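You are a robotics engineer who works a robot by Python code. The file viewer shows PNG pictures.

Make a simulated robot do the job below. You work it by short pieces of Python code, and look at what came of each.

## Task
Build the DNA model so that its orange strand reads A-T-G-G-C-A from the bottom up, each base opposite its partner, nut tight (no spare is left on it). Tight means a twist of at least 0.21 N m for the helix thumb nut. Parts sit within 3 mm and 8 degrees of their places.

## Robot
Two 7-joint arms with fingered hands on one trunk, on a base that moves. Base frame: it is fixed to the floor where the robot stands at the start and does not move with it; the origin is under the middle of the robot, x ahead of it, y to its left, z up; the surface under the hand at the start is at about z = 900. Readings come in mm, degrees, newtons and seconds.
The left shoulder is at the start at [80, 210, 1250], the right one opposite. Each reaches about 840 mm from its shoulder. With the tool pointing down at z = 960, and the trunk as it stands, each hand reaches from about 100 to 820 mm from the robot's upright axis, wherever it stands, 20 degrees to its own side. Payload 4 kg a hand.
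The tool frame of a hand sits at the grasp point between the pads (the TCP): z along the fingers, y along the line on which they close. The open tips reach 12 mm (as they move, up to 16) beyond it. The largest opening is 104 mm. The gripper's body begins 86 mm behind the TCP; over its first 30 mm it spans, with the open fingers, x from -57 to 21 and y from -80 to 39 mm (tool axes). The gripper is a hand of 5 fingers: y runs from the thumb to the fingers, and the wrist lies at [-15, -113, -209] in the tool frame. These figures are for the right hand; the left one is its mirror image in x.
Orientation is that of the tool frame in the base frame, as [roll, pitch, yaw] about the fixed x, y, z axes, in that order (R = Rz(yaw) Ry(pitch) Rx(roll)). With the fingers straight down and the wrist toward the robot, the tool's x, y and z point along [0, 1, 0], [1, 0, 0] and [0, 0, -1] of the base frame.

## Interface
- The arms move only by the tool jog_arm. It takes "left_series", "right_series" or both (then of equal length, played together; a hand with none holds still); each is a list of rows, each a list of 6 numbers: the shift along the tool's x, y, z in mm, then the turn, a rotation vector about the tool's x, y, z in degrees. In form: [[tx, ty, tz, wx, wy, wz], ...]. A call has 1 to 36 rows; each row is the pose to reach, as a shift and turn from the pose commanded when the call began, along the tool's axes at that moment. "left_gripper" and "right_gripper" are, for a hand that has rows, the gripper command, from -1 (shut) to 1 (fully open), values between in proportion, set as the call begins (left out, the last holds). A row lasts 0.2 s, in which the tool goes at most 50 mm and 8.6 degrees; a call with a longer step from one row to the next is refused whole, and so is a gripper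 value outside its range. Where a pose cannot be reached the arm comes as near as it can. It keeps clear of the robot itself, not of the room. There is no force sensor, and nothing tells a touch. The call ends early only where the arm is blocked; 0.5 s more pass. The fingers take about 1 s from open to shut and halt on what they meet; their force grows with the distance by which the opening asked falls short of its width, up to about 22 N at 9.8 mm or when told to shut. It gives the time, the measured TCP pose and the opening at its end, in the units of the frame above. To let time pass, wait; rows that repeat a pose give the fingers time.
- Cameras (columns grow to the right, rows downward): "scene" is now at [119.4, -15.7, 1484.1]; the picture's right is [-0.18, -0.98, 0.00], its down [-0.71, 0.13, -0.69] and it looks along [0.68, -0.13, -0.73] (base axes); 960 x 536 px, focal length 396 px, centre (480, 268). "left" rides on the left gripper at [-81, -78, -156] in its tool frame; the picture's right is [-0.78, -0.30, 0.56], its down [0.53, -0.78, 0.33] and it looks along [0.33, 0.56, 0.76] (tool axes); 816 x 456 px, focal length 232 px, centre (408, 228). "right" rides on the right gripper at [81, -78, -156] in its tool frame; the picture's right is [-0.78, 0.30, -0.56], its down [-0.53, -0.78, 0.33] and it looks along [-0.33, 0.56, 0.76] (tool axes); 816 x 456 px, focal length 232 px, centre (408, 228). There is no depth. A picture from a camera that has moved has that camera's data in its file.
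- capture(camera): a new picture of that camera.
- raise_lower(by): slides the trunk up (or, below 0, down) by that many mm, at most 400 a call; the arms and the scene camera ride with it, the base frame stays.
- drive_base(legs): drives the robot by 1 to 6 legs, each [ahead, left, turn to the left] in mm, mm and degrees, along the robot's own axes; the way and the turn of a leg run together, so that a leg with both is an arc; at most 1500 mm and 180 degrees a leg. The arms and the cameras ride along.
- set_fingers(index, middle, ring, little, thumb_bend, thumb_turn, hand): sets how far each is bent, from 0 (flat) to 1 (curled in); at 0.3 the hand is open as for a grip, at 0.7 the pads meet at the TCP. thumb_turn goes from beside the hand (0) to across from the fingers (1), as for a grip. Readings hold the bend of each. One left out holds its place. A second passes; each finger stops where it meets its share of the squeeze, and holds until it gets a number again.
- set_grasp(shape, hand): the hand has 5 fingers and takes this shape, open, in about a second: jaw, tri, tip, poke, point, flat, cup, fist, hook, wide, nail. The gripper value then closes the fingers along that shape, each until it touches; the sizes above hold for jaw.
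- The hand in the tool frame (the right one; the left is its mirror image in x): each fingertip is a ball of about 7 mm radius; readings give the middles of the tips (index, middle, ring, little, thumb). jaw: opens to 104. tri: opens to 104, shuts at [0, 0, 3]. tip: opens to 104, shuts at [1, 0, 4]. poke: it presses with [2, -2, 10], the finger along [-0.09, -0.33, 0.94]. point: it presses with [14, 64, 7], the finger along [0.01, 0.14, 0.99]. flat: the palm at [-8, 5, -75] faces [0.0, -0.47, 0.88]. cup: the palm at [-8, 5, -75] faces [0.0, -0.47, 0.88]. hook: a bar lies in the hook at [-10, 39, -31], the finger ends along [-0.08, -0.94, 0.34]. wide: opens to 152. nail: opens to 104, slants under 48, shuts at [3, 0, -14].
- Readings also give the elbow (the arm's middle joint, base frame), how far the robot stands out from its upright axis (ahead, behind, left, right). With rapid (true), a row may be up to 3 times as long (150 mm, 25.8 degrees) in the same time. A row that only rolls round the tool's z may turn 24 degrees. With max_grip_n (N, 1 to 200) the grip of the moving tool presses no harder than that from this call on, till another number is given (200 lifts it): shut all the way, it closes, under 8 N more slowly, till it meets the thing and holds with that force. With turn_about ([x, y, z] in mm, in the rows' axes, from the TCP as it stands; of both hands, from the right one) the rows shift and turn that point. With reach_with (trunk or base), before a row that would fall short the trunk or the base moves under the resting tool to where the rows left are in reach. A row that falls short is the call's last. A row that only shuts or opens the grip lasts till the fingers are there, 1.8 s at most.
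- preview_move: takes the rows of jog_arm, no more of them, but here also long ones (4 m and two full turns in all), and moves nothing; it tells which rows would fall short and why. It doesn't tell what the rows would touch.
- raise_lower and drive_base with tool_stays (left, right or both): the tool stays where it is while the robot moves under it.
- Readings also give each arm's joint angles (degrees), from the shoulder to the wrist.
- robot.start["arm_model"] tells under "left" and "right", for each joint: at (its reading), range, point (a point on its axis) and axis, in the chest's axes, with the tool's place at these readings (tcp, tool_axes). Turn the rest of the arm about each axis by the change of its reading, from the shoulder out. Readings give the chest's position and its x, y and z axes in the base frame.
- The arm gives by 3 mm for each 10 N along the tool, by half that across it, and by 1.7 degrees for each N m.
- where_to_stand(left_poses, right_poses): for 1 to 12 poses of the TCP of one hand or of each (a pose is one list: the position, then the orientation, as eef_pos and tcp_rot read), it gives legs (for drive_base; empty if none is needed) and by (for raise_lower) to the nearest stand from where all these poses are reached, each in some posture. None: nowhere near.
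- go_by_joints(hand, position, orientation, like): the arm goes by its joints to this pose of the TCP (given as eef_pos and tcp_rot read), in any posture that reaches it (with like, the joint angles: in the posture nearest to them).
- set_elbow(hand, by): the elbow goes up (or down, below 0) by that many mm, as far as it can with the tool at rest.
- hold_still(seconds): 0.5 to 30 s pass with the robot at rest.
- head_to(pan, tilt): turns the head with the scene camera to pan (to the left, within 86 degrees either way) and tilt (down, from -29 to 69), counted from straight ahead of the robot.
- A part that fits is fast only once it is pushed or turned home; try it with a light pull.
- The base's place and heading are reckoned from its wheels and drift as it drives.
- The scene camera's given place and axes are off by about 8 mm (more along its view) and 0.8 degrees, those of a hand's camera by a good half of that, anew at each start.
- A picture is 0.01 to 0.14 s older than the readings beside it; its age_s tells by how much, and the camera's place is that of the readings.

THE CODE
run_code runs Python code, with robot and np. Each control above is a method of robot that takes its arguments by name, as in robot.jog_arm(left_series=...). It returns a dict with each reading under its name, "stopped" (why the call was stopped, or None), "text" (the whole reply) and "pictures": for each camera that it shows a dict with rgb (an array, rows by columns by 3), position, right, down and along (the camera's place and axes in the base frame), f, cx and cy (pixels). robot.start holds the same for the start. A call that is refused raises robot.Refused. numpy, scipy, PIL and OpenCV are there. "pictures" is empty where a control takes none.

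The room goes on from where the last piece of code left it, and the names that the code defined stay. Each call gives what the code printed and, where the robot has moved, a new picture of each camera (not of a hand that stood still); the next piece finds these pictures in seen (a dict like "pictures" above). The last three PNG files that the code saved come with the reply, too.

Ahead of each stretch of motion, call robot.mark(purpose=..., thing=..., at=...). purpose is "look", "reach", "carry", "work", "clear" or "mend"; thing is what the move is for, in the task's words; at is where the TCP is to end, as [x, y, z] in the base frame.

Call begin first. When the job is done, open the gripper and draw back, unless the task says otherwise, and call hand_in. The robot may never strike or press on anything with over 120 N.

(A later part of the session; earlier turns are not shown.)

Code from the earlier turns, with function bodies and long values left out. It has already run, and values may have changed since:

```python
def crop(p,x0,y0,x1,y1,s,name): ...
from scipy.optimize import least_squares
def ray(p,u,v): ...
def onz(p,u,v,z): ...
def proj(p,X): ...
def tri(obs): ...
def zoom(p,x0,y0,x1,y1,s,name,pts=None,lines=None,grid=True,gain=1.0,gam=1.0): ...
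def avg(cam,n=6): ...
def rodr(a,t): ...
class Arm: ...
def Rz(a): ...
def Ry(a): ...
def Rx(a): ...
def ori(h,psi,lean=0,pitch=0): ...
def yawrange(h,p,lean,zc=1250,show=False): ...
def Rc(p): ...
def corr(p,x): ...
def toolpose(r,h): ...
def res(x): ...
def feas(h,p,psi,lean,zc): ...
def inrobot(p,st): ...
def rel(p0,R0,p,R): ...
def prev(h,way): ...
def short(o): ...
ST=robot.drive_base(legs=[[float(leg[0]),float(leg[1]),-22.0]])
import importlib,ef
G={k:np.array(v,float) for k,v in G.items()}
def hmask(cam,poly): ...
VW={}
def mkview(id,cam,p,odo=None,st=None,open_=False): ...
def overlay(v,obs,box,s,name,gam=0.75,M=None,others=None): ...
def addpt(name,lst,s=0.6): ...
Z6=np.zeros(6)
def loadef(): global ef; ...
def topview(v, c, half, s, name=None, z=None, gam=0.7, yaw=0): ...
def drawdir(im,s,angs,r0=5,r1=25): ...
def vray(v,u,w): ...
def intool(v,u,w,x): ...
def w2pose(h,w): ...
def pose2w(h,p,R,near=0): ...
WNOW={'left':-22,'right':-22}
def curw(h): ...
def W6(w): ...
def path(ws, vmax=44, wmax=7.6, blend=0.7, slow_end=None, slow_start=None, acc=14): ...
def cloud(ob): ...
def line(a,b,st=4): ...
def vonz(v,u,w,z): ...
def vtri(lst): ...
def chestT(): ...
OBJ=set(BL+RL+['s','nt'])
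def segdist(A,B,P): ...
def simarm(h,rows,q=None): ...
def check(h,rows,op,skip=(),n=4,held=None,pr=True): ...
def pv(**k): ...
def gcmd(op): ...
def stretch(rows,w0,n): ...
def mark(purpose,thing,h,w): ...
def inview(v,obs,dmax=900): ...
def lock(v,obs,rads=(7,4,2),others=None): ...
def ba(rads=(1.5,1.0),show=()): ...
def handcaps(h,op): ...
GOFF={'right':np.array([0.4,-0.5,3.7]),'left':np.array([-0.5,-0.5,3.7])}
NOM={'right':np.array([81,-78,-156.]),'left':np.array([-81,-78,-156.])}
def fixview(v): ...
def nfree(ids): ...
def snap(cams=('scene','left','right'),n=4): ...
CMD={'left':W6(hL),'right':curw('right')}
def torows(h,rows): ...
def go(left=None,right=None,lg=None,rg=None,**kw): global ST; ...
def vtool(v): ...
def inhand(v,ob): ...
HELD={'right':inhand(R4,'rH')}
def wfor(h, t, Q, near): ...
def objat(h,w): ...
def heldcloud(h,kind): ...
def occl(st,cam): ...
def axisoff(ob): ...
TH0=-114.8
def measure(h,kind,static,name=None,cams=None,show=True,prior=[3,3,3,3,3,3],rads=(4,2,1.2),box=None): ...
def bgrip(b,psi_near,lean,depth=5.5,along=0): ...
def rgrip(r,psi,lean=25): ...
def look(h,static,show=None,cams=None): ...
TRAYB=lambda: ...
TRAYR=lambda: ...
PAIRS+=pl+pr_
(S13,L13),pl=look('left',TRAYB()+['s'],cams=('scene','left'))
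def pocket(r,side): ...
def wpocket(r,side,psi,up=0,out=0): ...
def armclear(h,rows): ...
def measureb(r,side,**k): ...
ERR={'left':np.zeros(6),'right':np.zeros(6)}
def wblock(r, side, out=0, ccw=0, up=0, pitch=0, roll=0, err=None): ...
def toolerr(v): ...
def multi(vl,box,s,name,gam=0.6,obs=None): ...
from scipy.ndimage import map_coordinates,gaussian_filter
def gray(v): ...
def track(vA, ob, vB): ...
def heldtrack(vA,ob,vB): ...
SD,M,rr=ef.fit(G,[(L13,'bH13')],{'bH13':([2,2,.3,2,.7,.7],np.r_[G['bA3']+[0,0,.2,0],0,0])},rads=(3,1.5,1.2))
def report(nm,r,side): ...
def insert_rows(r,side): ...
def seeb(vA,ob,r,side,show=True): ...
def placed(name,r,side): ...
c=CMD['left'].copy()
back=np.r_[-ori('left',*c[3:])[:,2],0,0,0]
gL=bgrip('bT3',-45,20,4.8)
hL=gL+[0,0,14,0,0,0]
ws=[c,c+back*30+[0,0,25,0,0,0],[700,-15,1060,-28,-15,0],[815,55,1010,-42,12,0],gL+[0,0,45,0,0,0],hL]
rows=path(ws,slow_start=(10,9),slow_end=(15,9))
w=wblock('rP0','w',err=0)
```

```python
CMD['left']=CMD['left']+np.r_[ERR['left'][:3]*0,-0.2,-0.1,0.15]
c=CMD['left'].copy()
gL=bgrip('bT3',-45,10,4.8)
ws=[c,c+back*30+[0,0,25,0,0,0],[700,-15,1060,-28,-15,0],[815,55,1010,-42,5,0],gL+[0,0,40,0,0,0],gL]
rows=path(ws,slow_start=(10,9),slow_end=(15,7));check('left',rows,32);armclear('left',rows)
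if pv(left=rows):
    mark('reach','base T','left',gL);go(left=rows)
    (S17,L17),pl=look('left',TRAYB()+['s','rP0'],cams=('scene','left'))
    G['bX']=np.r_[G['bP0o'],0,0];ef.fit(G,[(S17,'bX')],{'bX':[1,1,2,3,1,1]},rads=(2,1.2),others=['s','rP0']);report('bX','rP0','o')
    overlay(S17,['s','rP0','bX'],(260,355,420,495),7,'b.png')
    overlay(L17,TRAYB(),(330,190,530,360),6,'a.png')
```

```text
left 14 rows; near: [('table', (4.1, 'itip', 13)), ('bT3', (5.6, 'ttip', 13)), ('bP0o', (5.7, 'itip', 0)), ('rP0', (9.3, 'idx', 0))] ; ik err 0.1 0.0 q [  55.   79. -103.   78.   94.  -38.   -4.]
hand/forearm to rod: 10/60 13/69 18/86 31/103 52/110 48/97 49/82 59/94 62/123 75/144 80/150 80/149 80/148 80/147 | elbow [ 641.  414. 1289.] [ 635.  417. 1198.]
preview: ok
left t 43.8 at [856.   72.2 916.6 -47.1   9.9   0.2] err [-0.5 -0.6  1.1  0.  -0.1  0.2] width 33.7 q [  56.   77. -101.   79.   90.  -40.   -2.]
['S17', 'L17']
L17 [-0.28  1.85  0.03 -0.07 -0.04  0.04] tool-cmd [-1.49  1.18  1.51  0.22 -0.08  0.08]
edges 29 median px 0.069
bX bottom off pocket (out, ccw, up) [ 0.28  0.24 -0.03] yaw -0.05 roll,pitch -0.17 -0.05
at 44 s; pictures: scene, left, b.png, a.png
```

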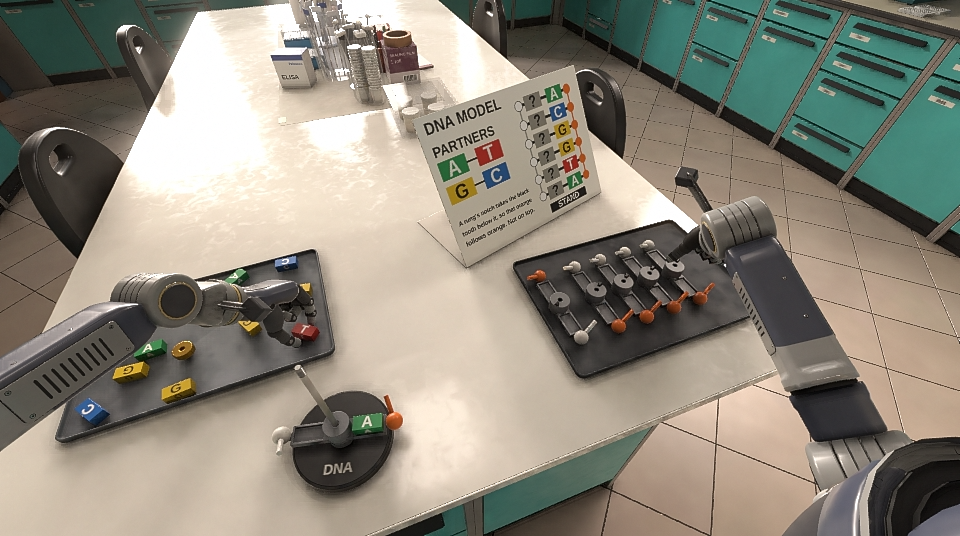

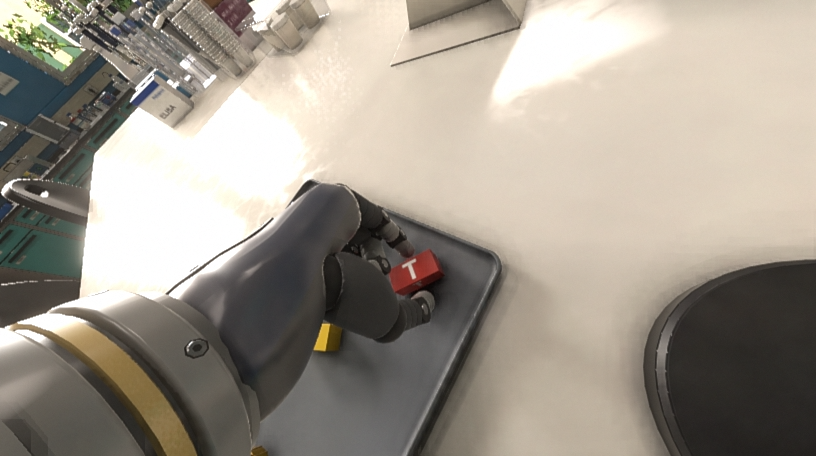

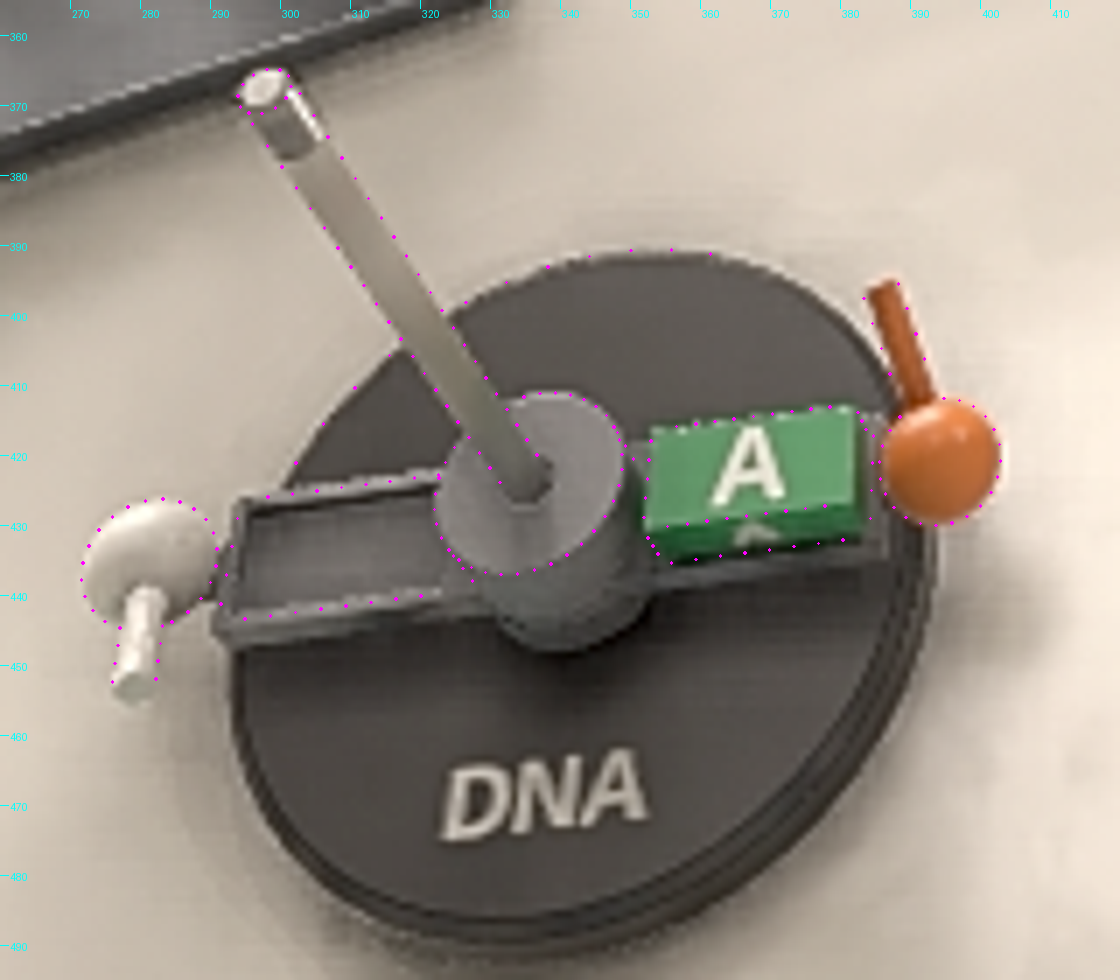

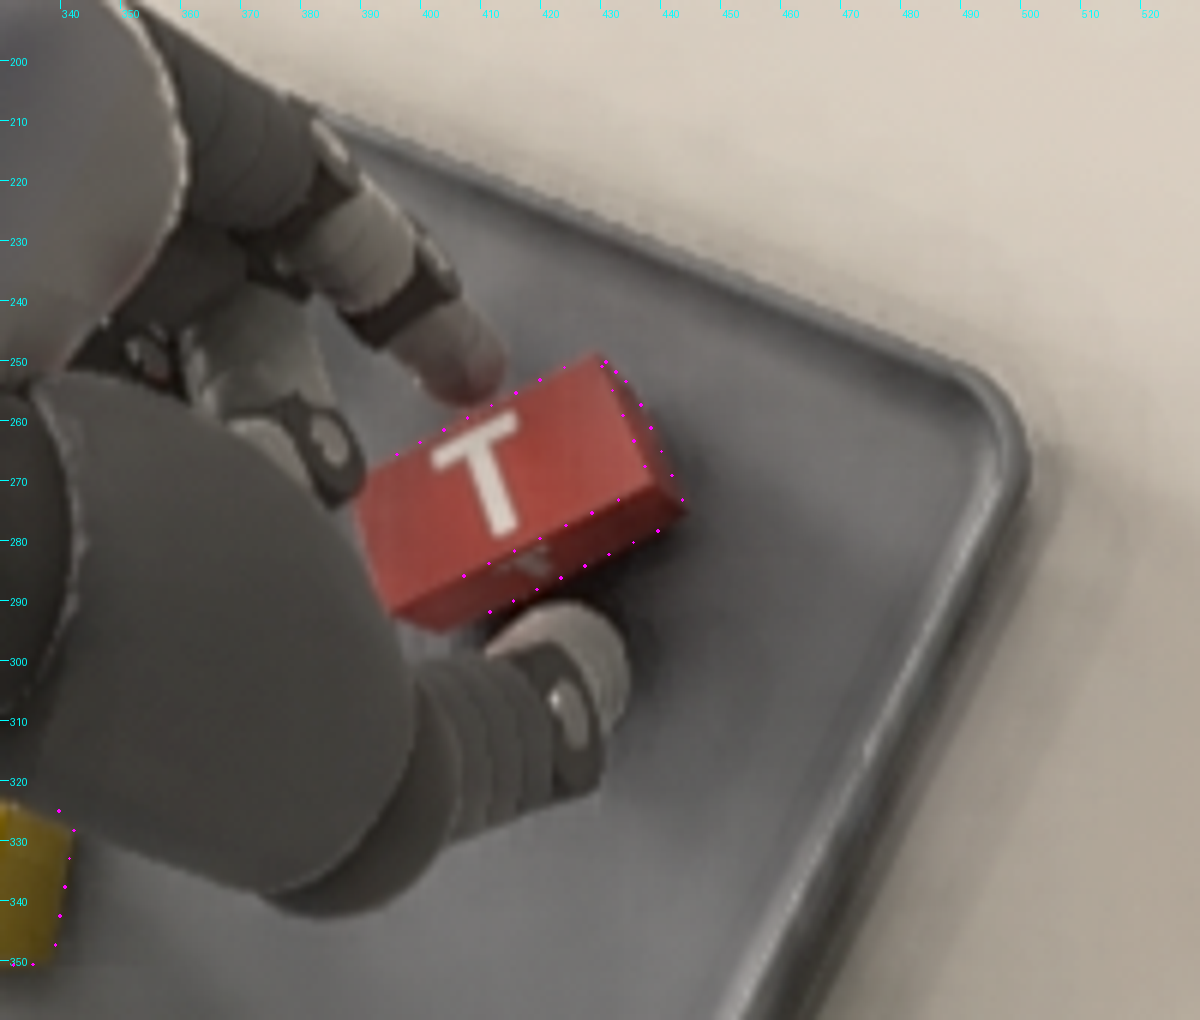

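```python
PAIRS+=[p for p in pl if p[0] is L17]
def pinch(b,v0=None,fix=True):
    # small correction from the view v0, shut, and measure the block in the hand
    if v0 is not None and fix:
        e=toolerr(v0)+CMD['left']-gL;e[3:]=0
        if abs(e[2])>0.9 or np.hypot(e[0],e[1])>2.8:go(left=[CMD['left']-e])
    go(left=[CMD['left']],lg=-1,max_grip_n=10)
    OBJ.discard(b);(v,),pl=look('left',TRAYB())
    nm='bH'+v['id'];G[nm]=np.r_[G[b],0,0];pri=([2,2,.3,2,.7,.7],np.r_[G[b]+[0,0,.2,0],0,0])
    SD,M,rr=ef.fit(G,[(v,nm)],{nm:pri},rads=(4,2,1.2));print(nm,G[nm],'moved',G[nm][:4]-G[b],'sd',SD[nm])
    HELD['left']=inhand(v,nm);p,R=vtool(v);print('grip point in block frame',ef.pose6(G[nm])[1].T@(p+R@GOFF['left']-G[nm][:3]),ST['left_fingertips'][0],ST['left_fingertips'][4])
    multi([v,v],(370,225,465,315),7,'a.png',obs=[[],[nm]],gam=0.7)
    return v,nm
vA,obA=pinch('bT3',L17)
c=CMD['left'].copy();wP=wblock('rP0','w',0,0,9,5,err=0);print(wP)
ws=[c,c+[0,3,45,0,0,0],[730,135,1010,-32,12,0],wP+[5,10,45,0,0,0],wP]
rows=path(ws,slow_start=(10,10),slow_end=(20,8));check('left',rows,18,held=heldcloud('left','b'),n=5);armclear('left',rows);pv(left=rows)
```

```text
left t 44.4 at [856.6  70.6 914.8 -47.1   9.9   0.2] err [-1.4 -1.   0.8  0.  -0.1  0.2] width 33.7 q [  56.   76. -101.   79.   90.  -40.   -2.]
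left t 45.7 at [856.3  70.9 914.5 -47.1   9.9   0.2] err [-1.7 -0.7  0.5  0.  -0.1  0.2] width 19.0 q [  56.   76. -101.   79.   90.  -40.   -2.]
['L18']
L18 [-1.36 -0.57  1.58 -0.05 -0.13  0.05] tool-cmd [-2.69 -0.89  1.8   0.3  -0.2   0.03]
edges 28 median px 0.1
bHL18 [855.9   71.99 920.5   43.5   -0.06  -0.12] moved [-0.64 -0.79  0.19  0.65] sd [0.18 0.14 0.3  0.66 0.56 0.55]
grip point in block frame [-1.29 -0.53 -4.7 ] [-1.2, 13.9, 3.4] [0.0, -17.1, 2.9]
[662.04 112.08 953.17 -25.13  14.85   0.12]
left 12 rows; near: [('held-rP0', (3.5, '', 11)), ('table', (10.0, 'itip', 0)), ('rP0', (10.1, 'thumb', 11)), ('held-s', (15.4, '', 11)), ('held-trayL', (17.5, '', 0))] ; ik err 0.1 0.0 q [  85.   78. -114.  131.   40.  -47.   64.]
hand/forearm to rod: 82/148 82/151 75/148 59/137 51/131 57/132 62/132 44/123 38/114 36/110 34/106 33/103 | elbow [ 523.  515. 1260.] [ 517.  512. 1196.]
preview: ok
at 46 s; pictures: scene, left, a.png
```

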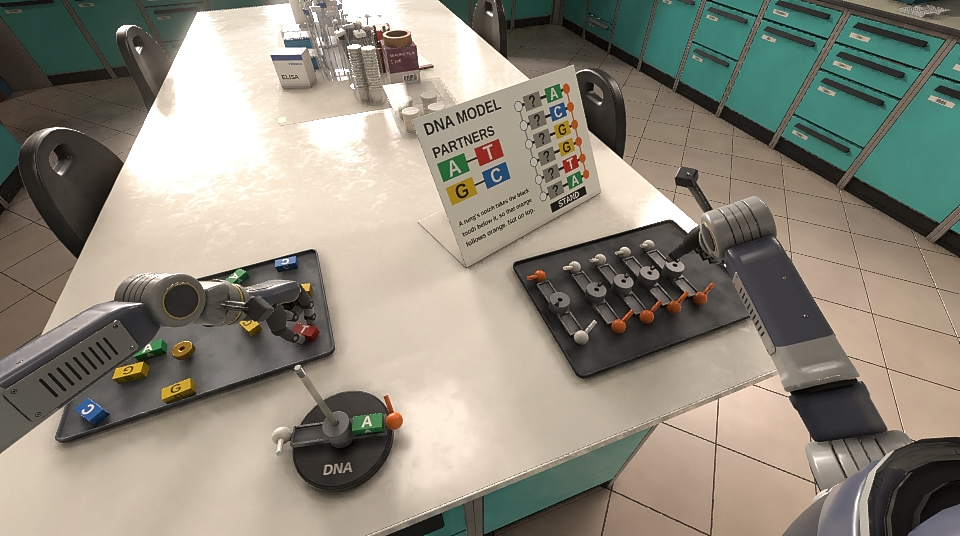

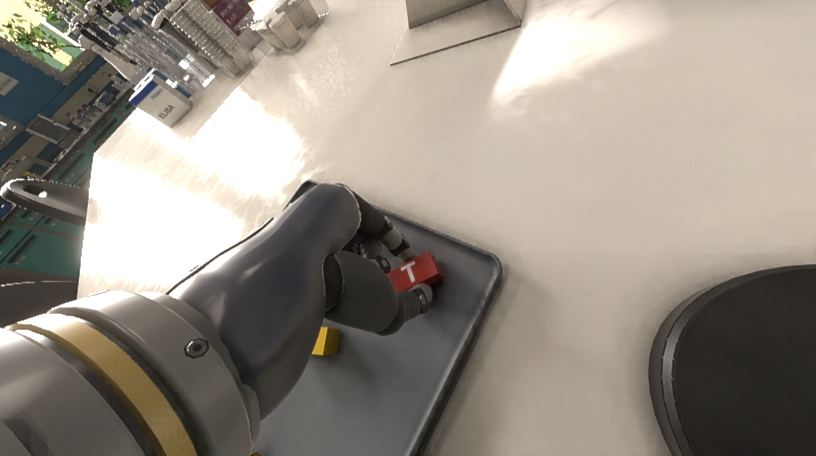

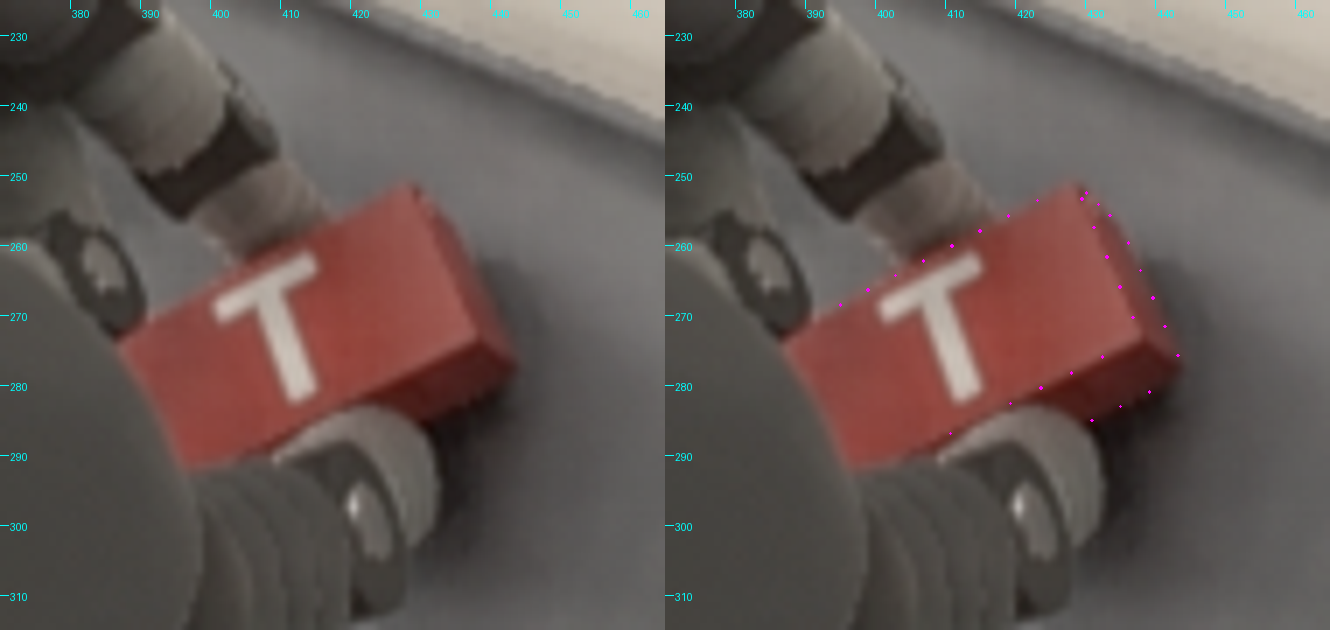

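```python
def look(h,static,show=None,cams=None):
    vs=snap(cams or (h,));pairs=[]
    for v in vs:
        st_=inview(v,static,500 if v['cam']!='scene' else 1000);pp=[(v,o) for o in st_]
        ef.fit(G,pp,{'n_'+v['id']:([1.5,1.5,1.5,.15,.15,.15],Z6)},rads=(4,2),others=list(OBJ),verbose=False)
        ef.fit(G,pp,nfree([v['id']]),rads=(1.3,),others=list(OBJ),verbose=False);pairs+=pp
        if v['cam']!='scene':print(v['id'],G['n_'+v['id']],'tool-cmd',toolerr(v))
    return vs,pairs
ef.fit(G,[(vA,'bG4'),(vA,'s')],nfree([vA['id']]),rads=(2,1.3),verbose=False);print(toolerr(vA))
ef.fit(G,[(vA,obA)],{obA:([2,2,.3,2,.7,.7],np.r_[G['bT3']+[0,0,.2,0],0,0])},rads=(3,2,1.2));HELD['left']=inhand(vA,obA);print(G[obA])
wP=wblock('rP0','w',0.3,0,9.5,5,err=np.array([-1,0,0.5,0,0,0]))
ws=[c,c+[0,3,45,0,0,0],[730,135,1010,-32,12,0],wP+[3,6,45,0,0,0],wP]
rows=path(ws,slow_start=(10,10),slow_end=(20,8))
mark('carry','base T','left',wP);go(left=rows)
def seeb(vA,ob,r,side,show=True):
    v,=snap(('left',));st_=['s']+[o for o in OBJ if o.startswith('rP')];bs=[o for o in OBJ if o.startswith('bP')];oth=st_+bs+['bH']
    HELD['left']=heldtrack(vA,ob,v)
    for rad in(3,1.5,1.2):
        G['bH']=objat('left',pose2w('left',*vtool(v),WNOW['left']))
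        ef.fit(G,[(v,o) for o in st_],nfree([v['id']]),rads=(rad,),others=oth,verbose=False)
    G['bH']=objat('left',pose2w('left',*vtool(v),WNOW['left']))
    ERR['left']=toolerr(v);print('n',G['n_'+v['id']],'tool-cmd',ERR['left']);report('bH',r,side)
    if show:
        u=ef.pj(v,ef.campose(v,G),G['bH'][:3]);multi([v,v],(u[0]-50,u[1]-55,u[0]+65,u[1]+45),6,'a.png',obs=[[],oth])
    return v
v=seeb(vA,obA,'rP0','w')
```

```text
[-1.49 -0.31  0.17  0.25 -0.14  0.15]
edges 28 median px 0.097
[856.35  72.95 920.48  44.02  -0.16  -0.03]
left t 48.4 at [663.2 110.9 951.7 -25.7  14.7   0.1] err [-0.7 -1.2  0.2 -0.  -0.1 -0.1] width 17.9 q [  85.   77. -114.  130.   41.  -48.   62.]
['L19']
letter shift px [-0.53 -0.25] turn 0.16 scale -0.024 match 0.979 -> tool [ 0.14  0.21 -0.44]
n [ 0.7   0.92  0.28 -0.   -0.15  0.04] tool-cmd [ 0.34  0.1   0.45 -0.05 -0.21 -0.23]
bH bottom off pocket (out, ccw, up) [ 1.24 -1.43  9.83] yaw -0.06 roll,pitch 0.23 4.79
at 48 s; pictures: scene, left, a.png
```

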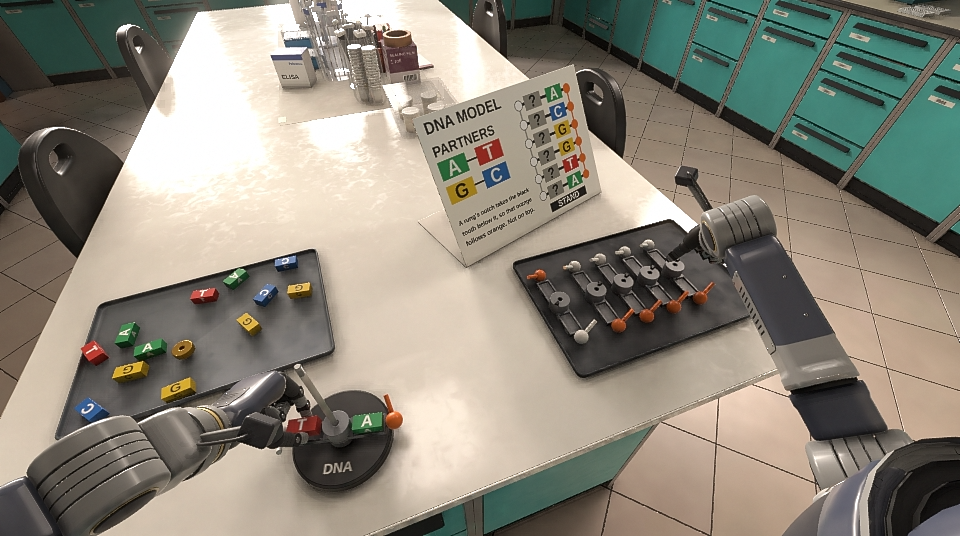

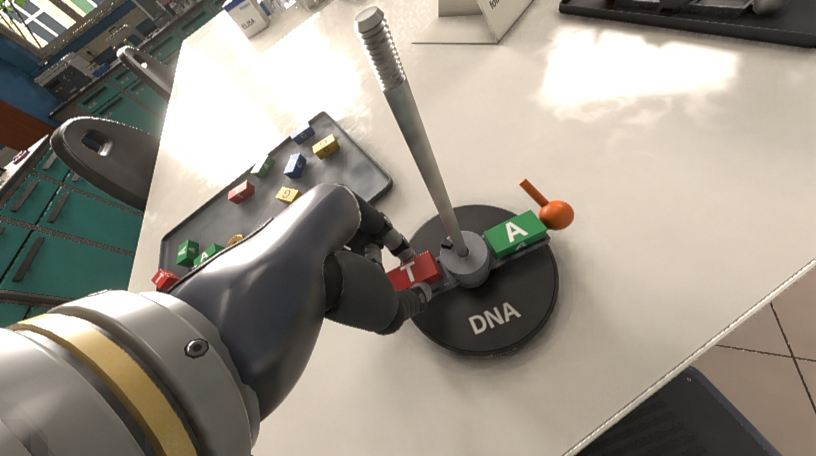

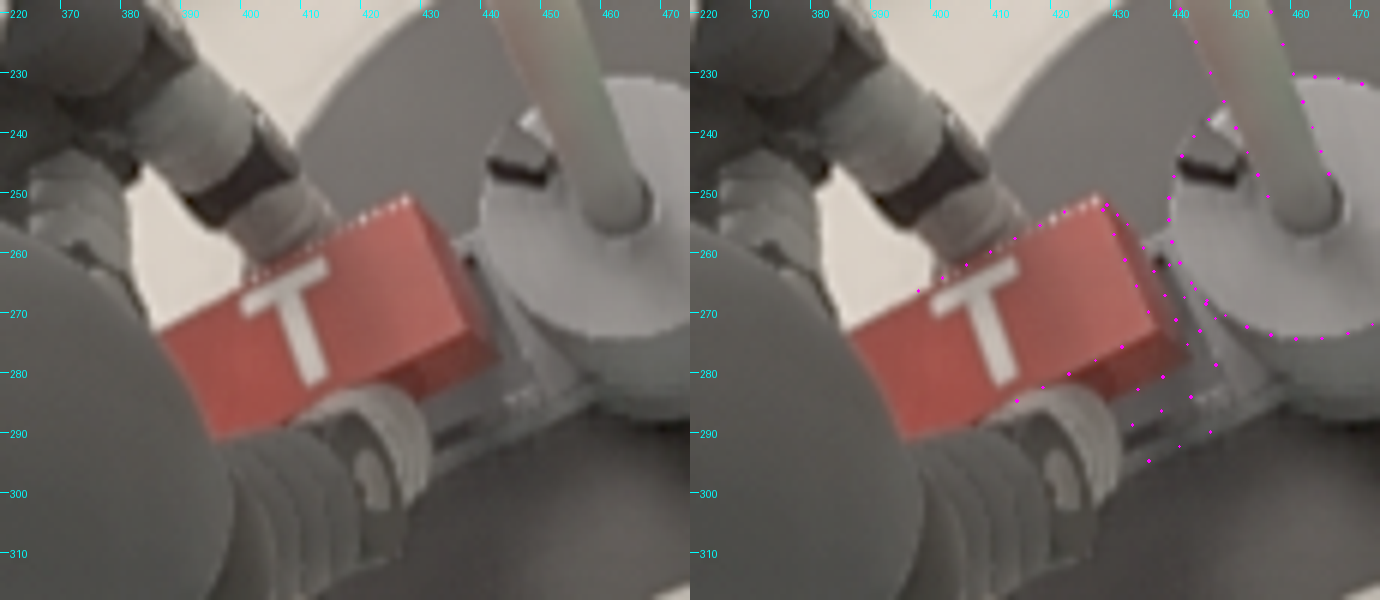

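```python
def cross(v,r,side):
    s,=snap(('scene',));st_=['s']+[o for o in OBJ if o.startswith('rP')];oth=st_+[o for o in OBJ if o.startswith('bP')]+['bH']
    s['occ']=[pr for pr in s['occ'] if not(pr[0]!='box' and abs(pr[-1]-35)<.1)]+[('sph',vtool(v)[0]+vtool(v)[1]@[-83,-80,-160],27)]
    ef.fit(G,[(s,o) for o in st_+inview(s,TRAYB()+TRAYR(),1000)],nfree([s['id']]),rads=(2.5,1.2),others=oth,verbose=False)
    G['bX']=G['bH'].copy();oth[-1]='bX'
    SD,M,rr=ef.fit(G,[(s,'bX'),(v,'bX')],{'bX':[.7,.7,.7,1,1,1]},rads=(2,1.2),others=oth);print([len(m['idx']) for m in M],SD['bX']);report('bX',r,side)
    u=ef.pj(s,ef.campose(s,G),G['bH'][:3]);multi([s,s],(u[0]-40,u[1]-35,u[0]+40,u[1]+35),8,'b.png',obs=[[],oth])
    return s
s=cross(v,'rP0','w')
```

```text
['S20']
edges 51 median px 0.174
[24, 27] [0.25 0.09 0.49 0.52 0.55 0.66]
bX bottom off pocket (out, ccw, up) [ 1.13 -1.32 10.52] yaw -0.08 roll,pitch 0.1 4.9
at 48 s; pictures: b.png
```

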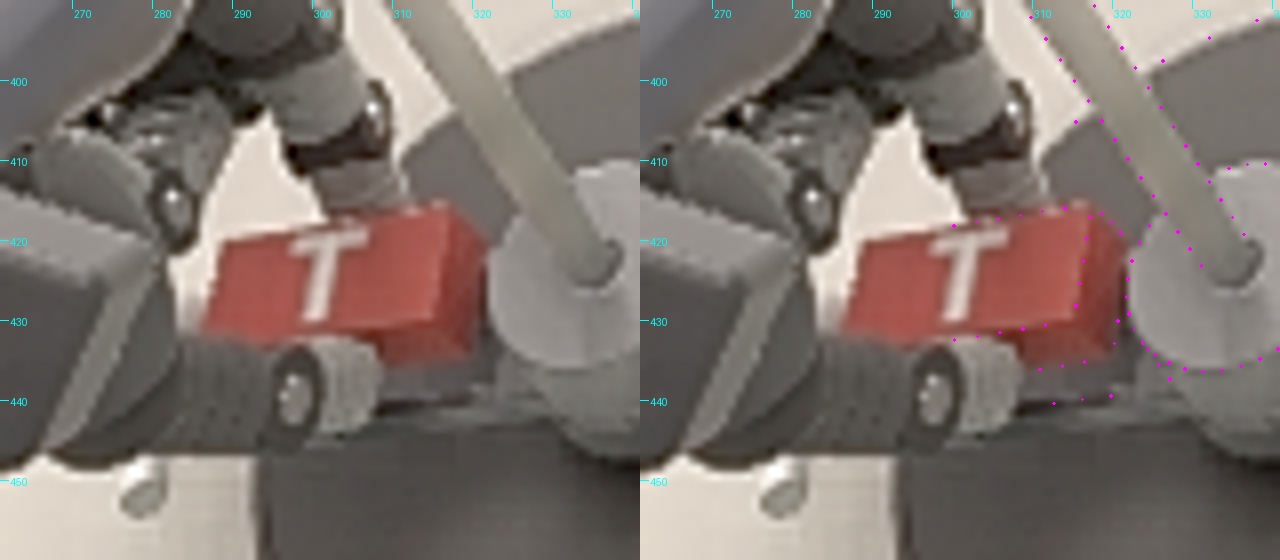

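```python
def insert_rows(r,side):
    return [wblock(r,side,*a) for a in[(-1.2,0,7.6,5),(-1.2,0,5.8,5),(-1.2,0,3.8,5),(0.6,0,2.8,4.5),(0.6,0,1.0,2),(0.3,0,-1.2,0)]]
G['bH']=(G['bH']+G['bX'])/2;HELD['left']=inhand(v,'bH')
go(left=insert_rows('rP0','w'))
v=seeb(vA,obA,'rP0','w')
```

```text
left t 49.9 at [662.5 110.4 943.1 -25.8  10.   -0. ] err [ 0.4 -0.8  3.1 -0.2  0.1 -0.4] width 18.0 q [  82.   75. -114.  132.   35.  -54.   65.]
['L21']
letter shift px [-0.61  0.17] turn -0.34 scale -0.017 match 0.988 -> tool [ 0.23 -0.15 -0.62]
n [-0.83  0.85 -0.71 -0.24  0.08 -0.09] tool-cmd [-0.57  0.37  1.77 -0.23  0.31 -0.49]
bH bottom off pocket (out, ccw, up) [ 0.29  1.2  -0.07] yaw -0.17 roll,pitch 0.31 0.47
at 50 s; pictures: scene, left, a.png
```

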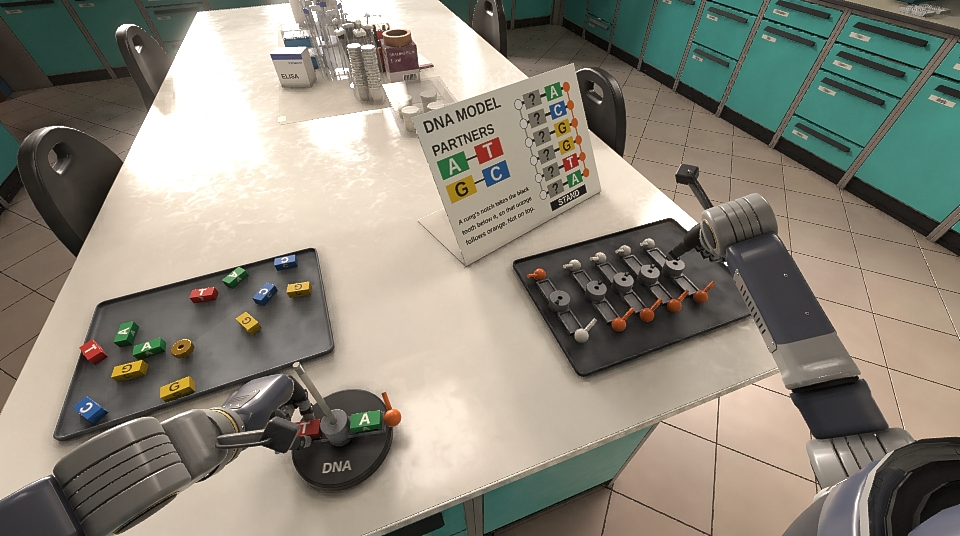

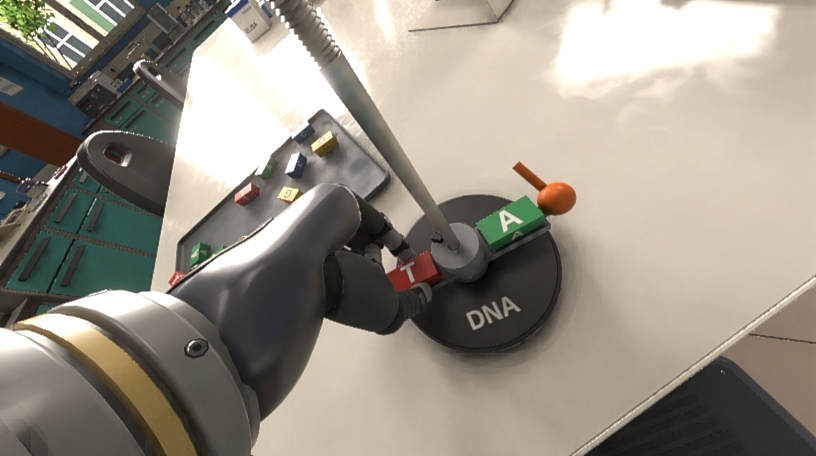

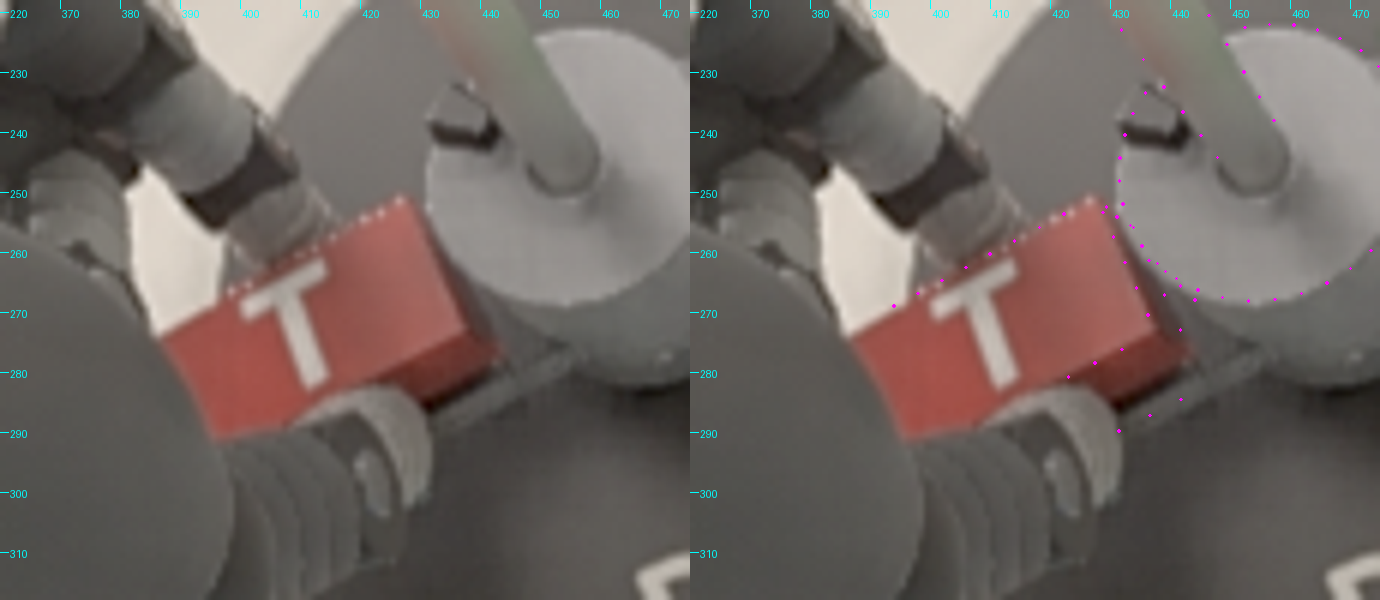

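```python
def seat(v,r,side,hand=True):
    s,=snap(('scene',));s['occ']=[pr for pr in s['occ'] if not(pr[0]!='box' and abs(pr[-1]-35)<.1)]+[('sph',vtool(v)[0]+vtool(v)[1]@[-83,-80,-160],27)]
    G['rX']=G[r].copy();low=[o for o in OBJ if o.startswith('rP') and o!=r];oth=['s','rX','bH']+low+[o for o in OBJ if o.startswith('bP')]
    pp=[(s,o) for o in ['s']+low+inview(s,TRAYB()+TRAYR(),1000)]+[(v,o) for o in ['s']+low+inview(v,TRAYB(),450)]
    ef.fit(G,pp,nfree([s['id'],v['id']]),rads=(2.5,1.2),others=oth,verbose=False)
    fr=nfree([s['id'],v['id']]);fr['rX']=([.6,.6,1,2,2,2],G[r])
    ef.fit(G,[(s,'rX'),(v,'rX')],{'rX':fr['rX']},rads=(4,2),others=oth,verbose=False)
    SD,M,rr=ef.fit(G,pp+[(s,'rX'),(v,'rX')],fr,rads=(1.5,1.2),others=oth,verbose=False)
    G['bH']=objat('left',pose2w('left',*vtool(v),WNOW['left']))
    print('rung moved',G['rX']-G[r],'n',G['n_'+v['id']])
    t,Q=ef.pose6(G['rX']);sg=1 if side=='o' else -1;tb,Qb=ef.pose6(G['bH'])
    print('block bottom in rung frame (out,ccw,up)',Q.T@(tb+Qb@[0,0,-16]-t)*[sg,sg,1]-[41,0,-22],'tilt',Q.T@Qb[:,2]*57.3*[sg,sg,0])
    u=ef.pj(v,ef.campose(v,G),G['rX'][:3]);overlay(v,oth,(u[0]-85,u[1]-90,u[0]+135,u[1]+70),6,'a.png',gam=0.6)
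    u=ef.pj(s,ef.campose(s,G),G['rX'][:3]);overlay(s,oth,(u[0]-70,u[1]-45,u[0]+80,u[1]+45),8,'b.png',gam=0.6)
    return s
s=seat(v,'rP0','w')
```

```text
['S22']
rung moved [ 0.88  0.76  0.79  0.38 -1.02  2.91] n [-0.32  0.72  0.11 -0.3   0.06 -0.05]
block bottom in rung frame (out,ccw,up) [0.11 0.05 1.44] tilt [-1.61  2.57  0.  ]
at 50 s; pictures: a.png, b.png
```

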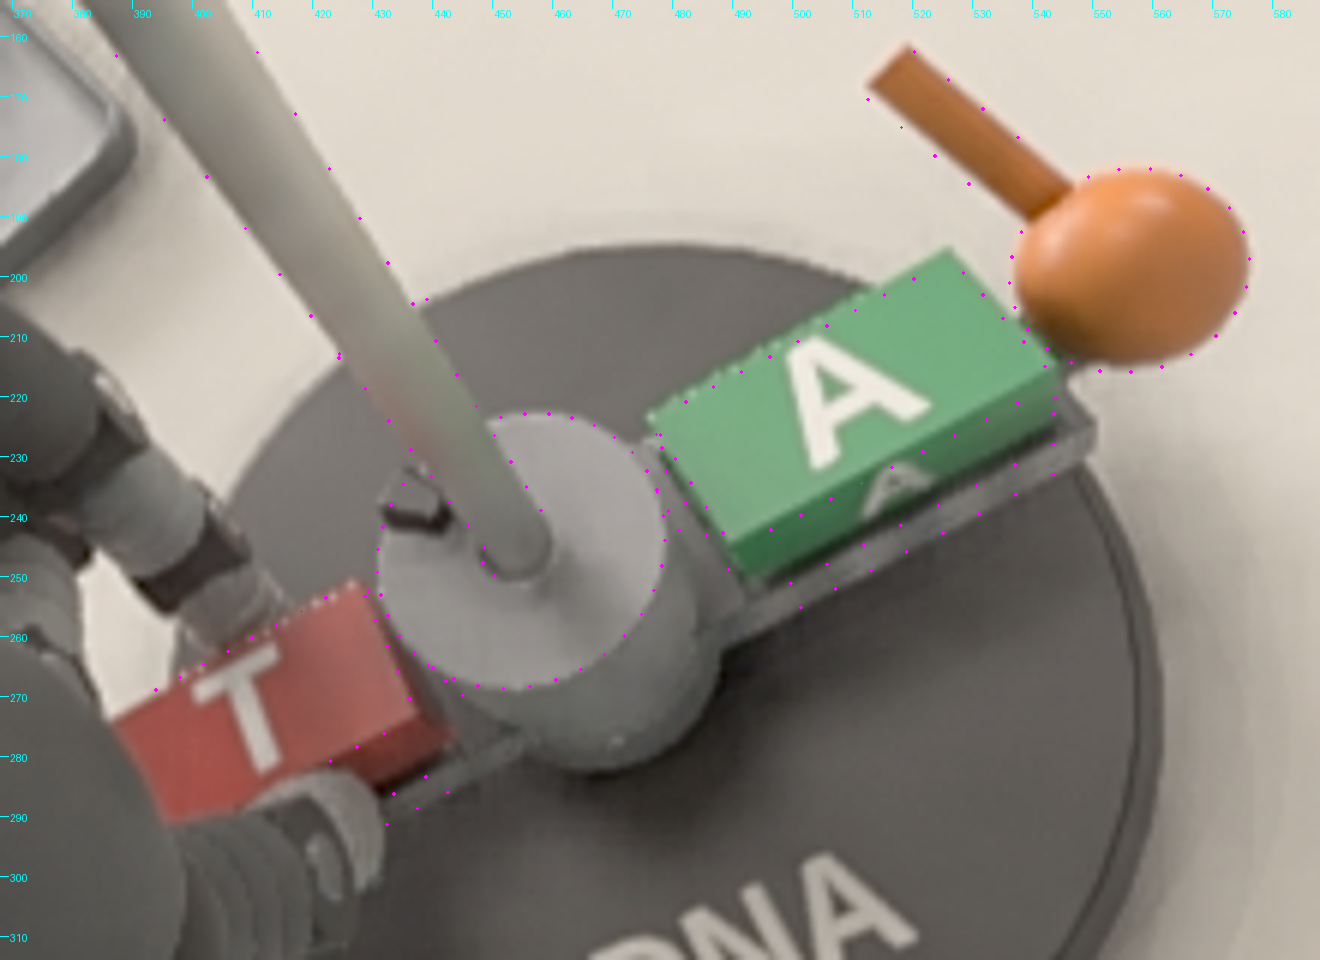

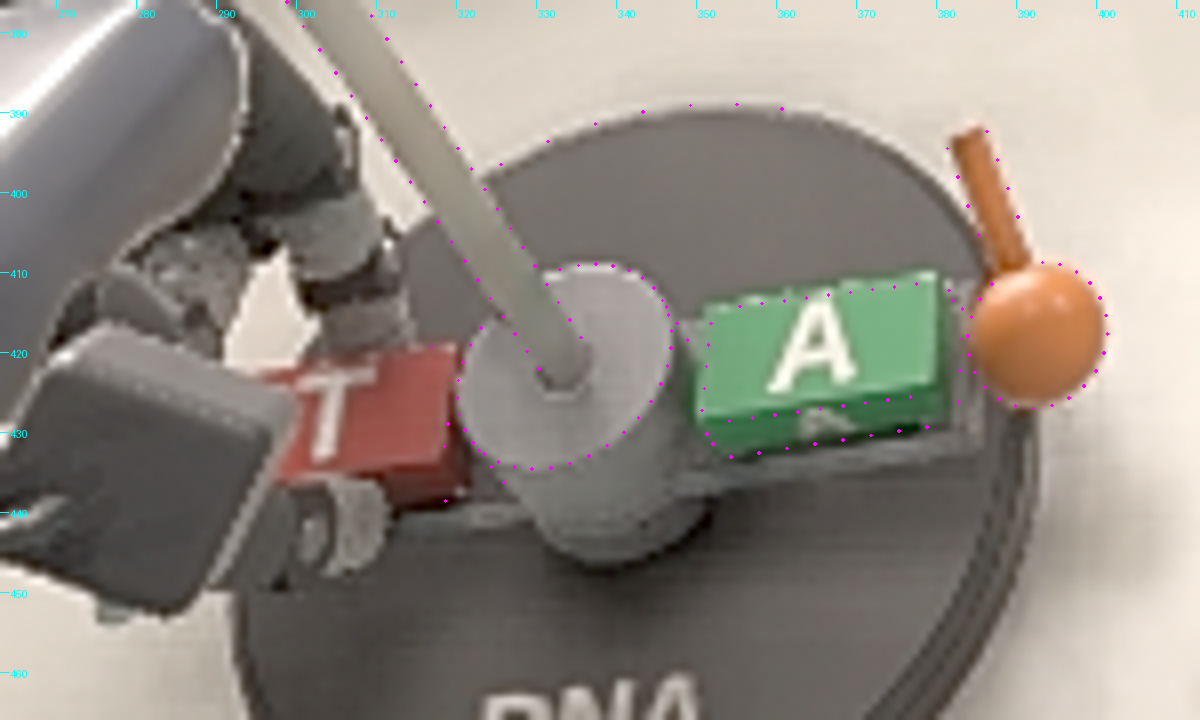

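```python
mark('clear','base T','left',CMD['left'])
go(left=[CMD['left']+[0.6,-0.3,1.2,0,0,0]],lg=gcmd(32))
placed('bP0w','rP0','w')
def verify(r,names,hand='left'):
    vs=snap(('scene',hand) if hand else ('scene',));low=[o for o in OBJ if o.startswith('rP') and o!=r]
    s=vs[0]
    if hand:s['occ']=[pr for pr in s['occ'] if not(pr[0]!='box' and abs(pr[-1]-35)<.1)]+[('sph',vs[1]['tool'][0]+vs[1]['tool'][1]@(NOM[hand]*1.025),27)]
    oth=['s',r]+low+[o for o in OBJ if o.startswith('bP')]
    pp=[(v,o) for v in vs for o in ['s']+low+inview(v,TRAYB()+TRAYR(),1000 if v is s else 450)]
    fr=nfree([v['id'] for v in vs]);ef.fit(G,pp,fr,rads=(3,1.5),others=oth,verbose=False)
    G[r]=W6(G[r]);old=G[r].copy();k=int(r[2]);fr[r]=([.4,.4,1.5,2,1,1],np.r_[G['s'][:2],G['s'][2]+27*(k+1),old[3],0,0])
    ef.fit(G,[(v,r) for v in vs],{r:fr[r]},rads=(3,2),others=oth,verbose=False)
    ef.fit(G,pp+[(v,r) for v in vs],fr,rads=(1.5,1.2),others=oth,verbose=False)
    print(r,'off axis/height',G[r][:3]-G['s'][:3]-[0,0,27*(k+1)],'yaw-nominal',round((G[r][3]-TH0-36*k+180)%360-180,2),'tilt',G[r][4:])
    for b in names:
        t,Q=pocket(r,b[-1]);G[b]=np.r_[t,G[r][3],0,0]
        ef.fit(G,[(v,b) for v in vs],{b:[1,1,2,3,3,3]},rads=(3,2,1.2),others=[o for o in oth if o!=r],verbose=False);report(b,r,b[-1])
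    for v,fn,sc,hw in zip(vs,('b.png','a.png'),(7,5),(85,130)):
        u=ef.pj(v,ef.campose(v,G),G[r][:3]);overlay(v,[r]+list(names),(u[0]-hw,u[1]-hw*.65,u[0]+hw,u[1]+hw*.65),sc,fn,gam=0.6,others=oth)
    return vs
vs=verify('rP0',['bP0o','bP0w'])
```

```text
left t 50.6 at [662.5 109.9 943.1 -25.7   9.9   0.5] err [-0.1 -1.   1.9 -0.1 -0.   0. ] width 22.4 q [  81.   75. -114.  131.   35.  -55.   65.]
['S23', 'L23']
rP0 off axis/height [0.5  0.47 1.73] yaw-nominal 0.49 tilt [-1.14  1.63]
bP0o bottom off pocket (out, ccw, up) [0.09 0.1  1.57] yaw 1.12 roll,pitch -2.81 0.91
bP0w bottom off pocket (out, ccw, up) [-0.75  2.59  1.96] yaw 0.16 roll,pitch -6.99 0.46
at 51 s; pictures: scene, left, b.png, a.png
```

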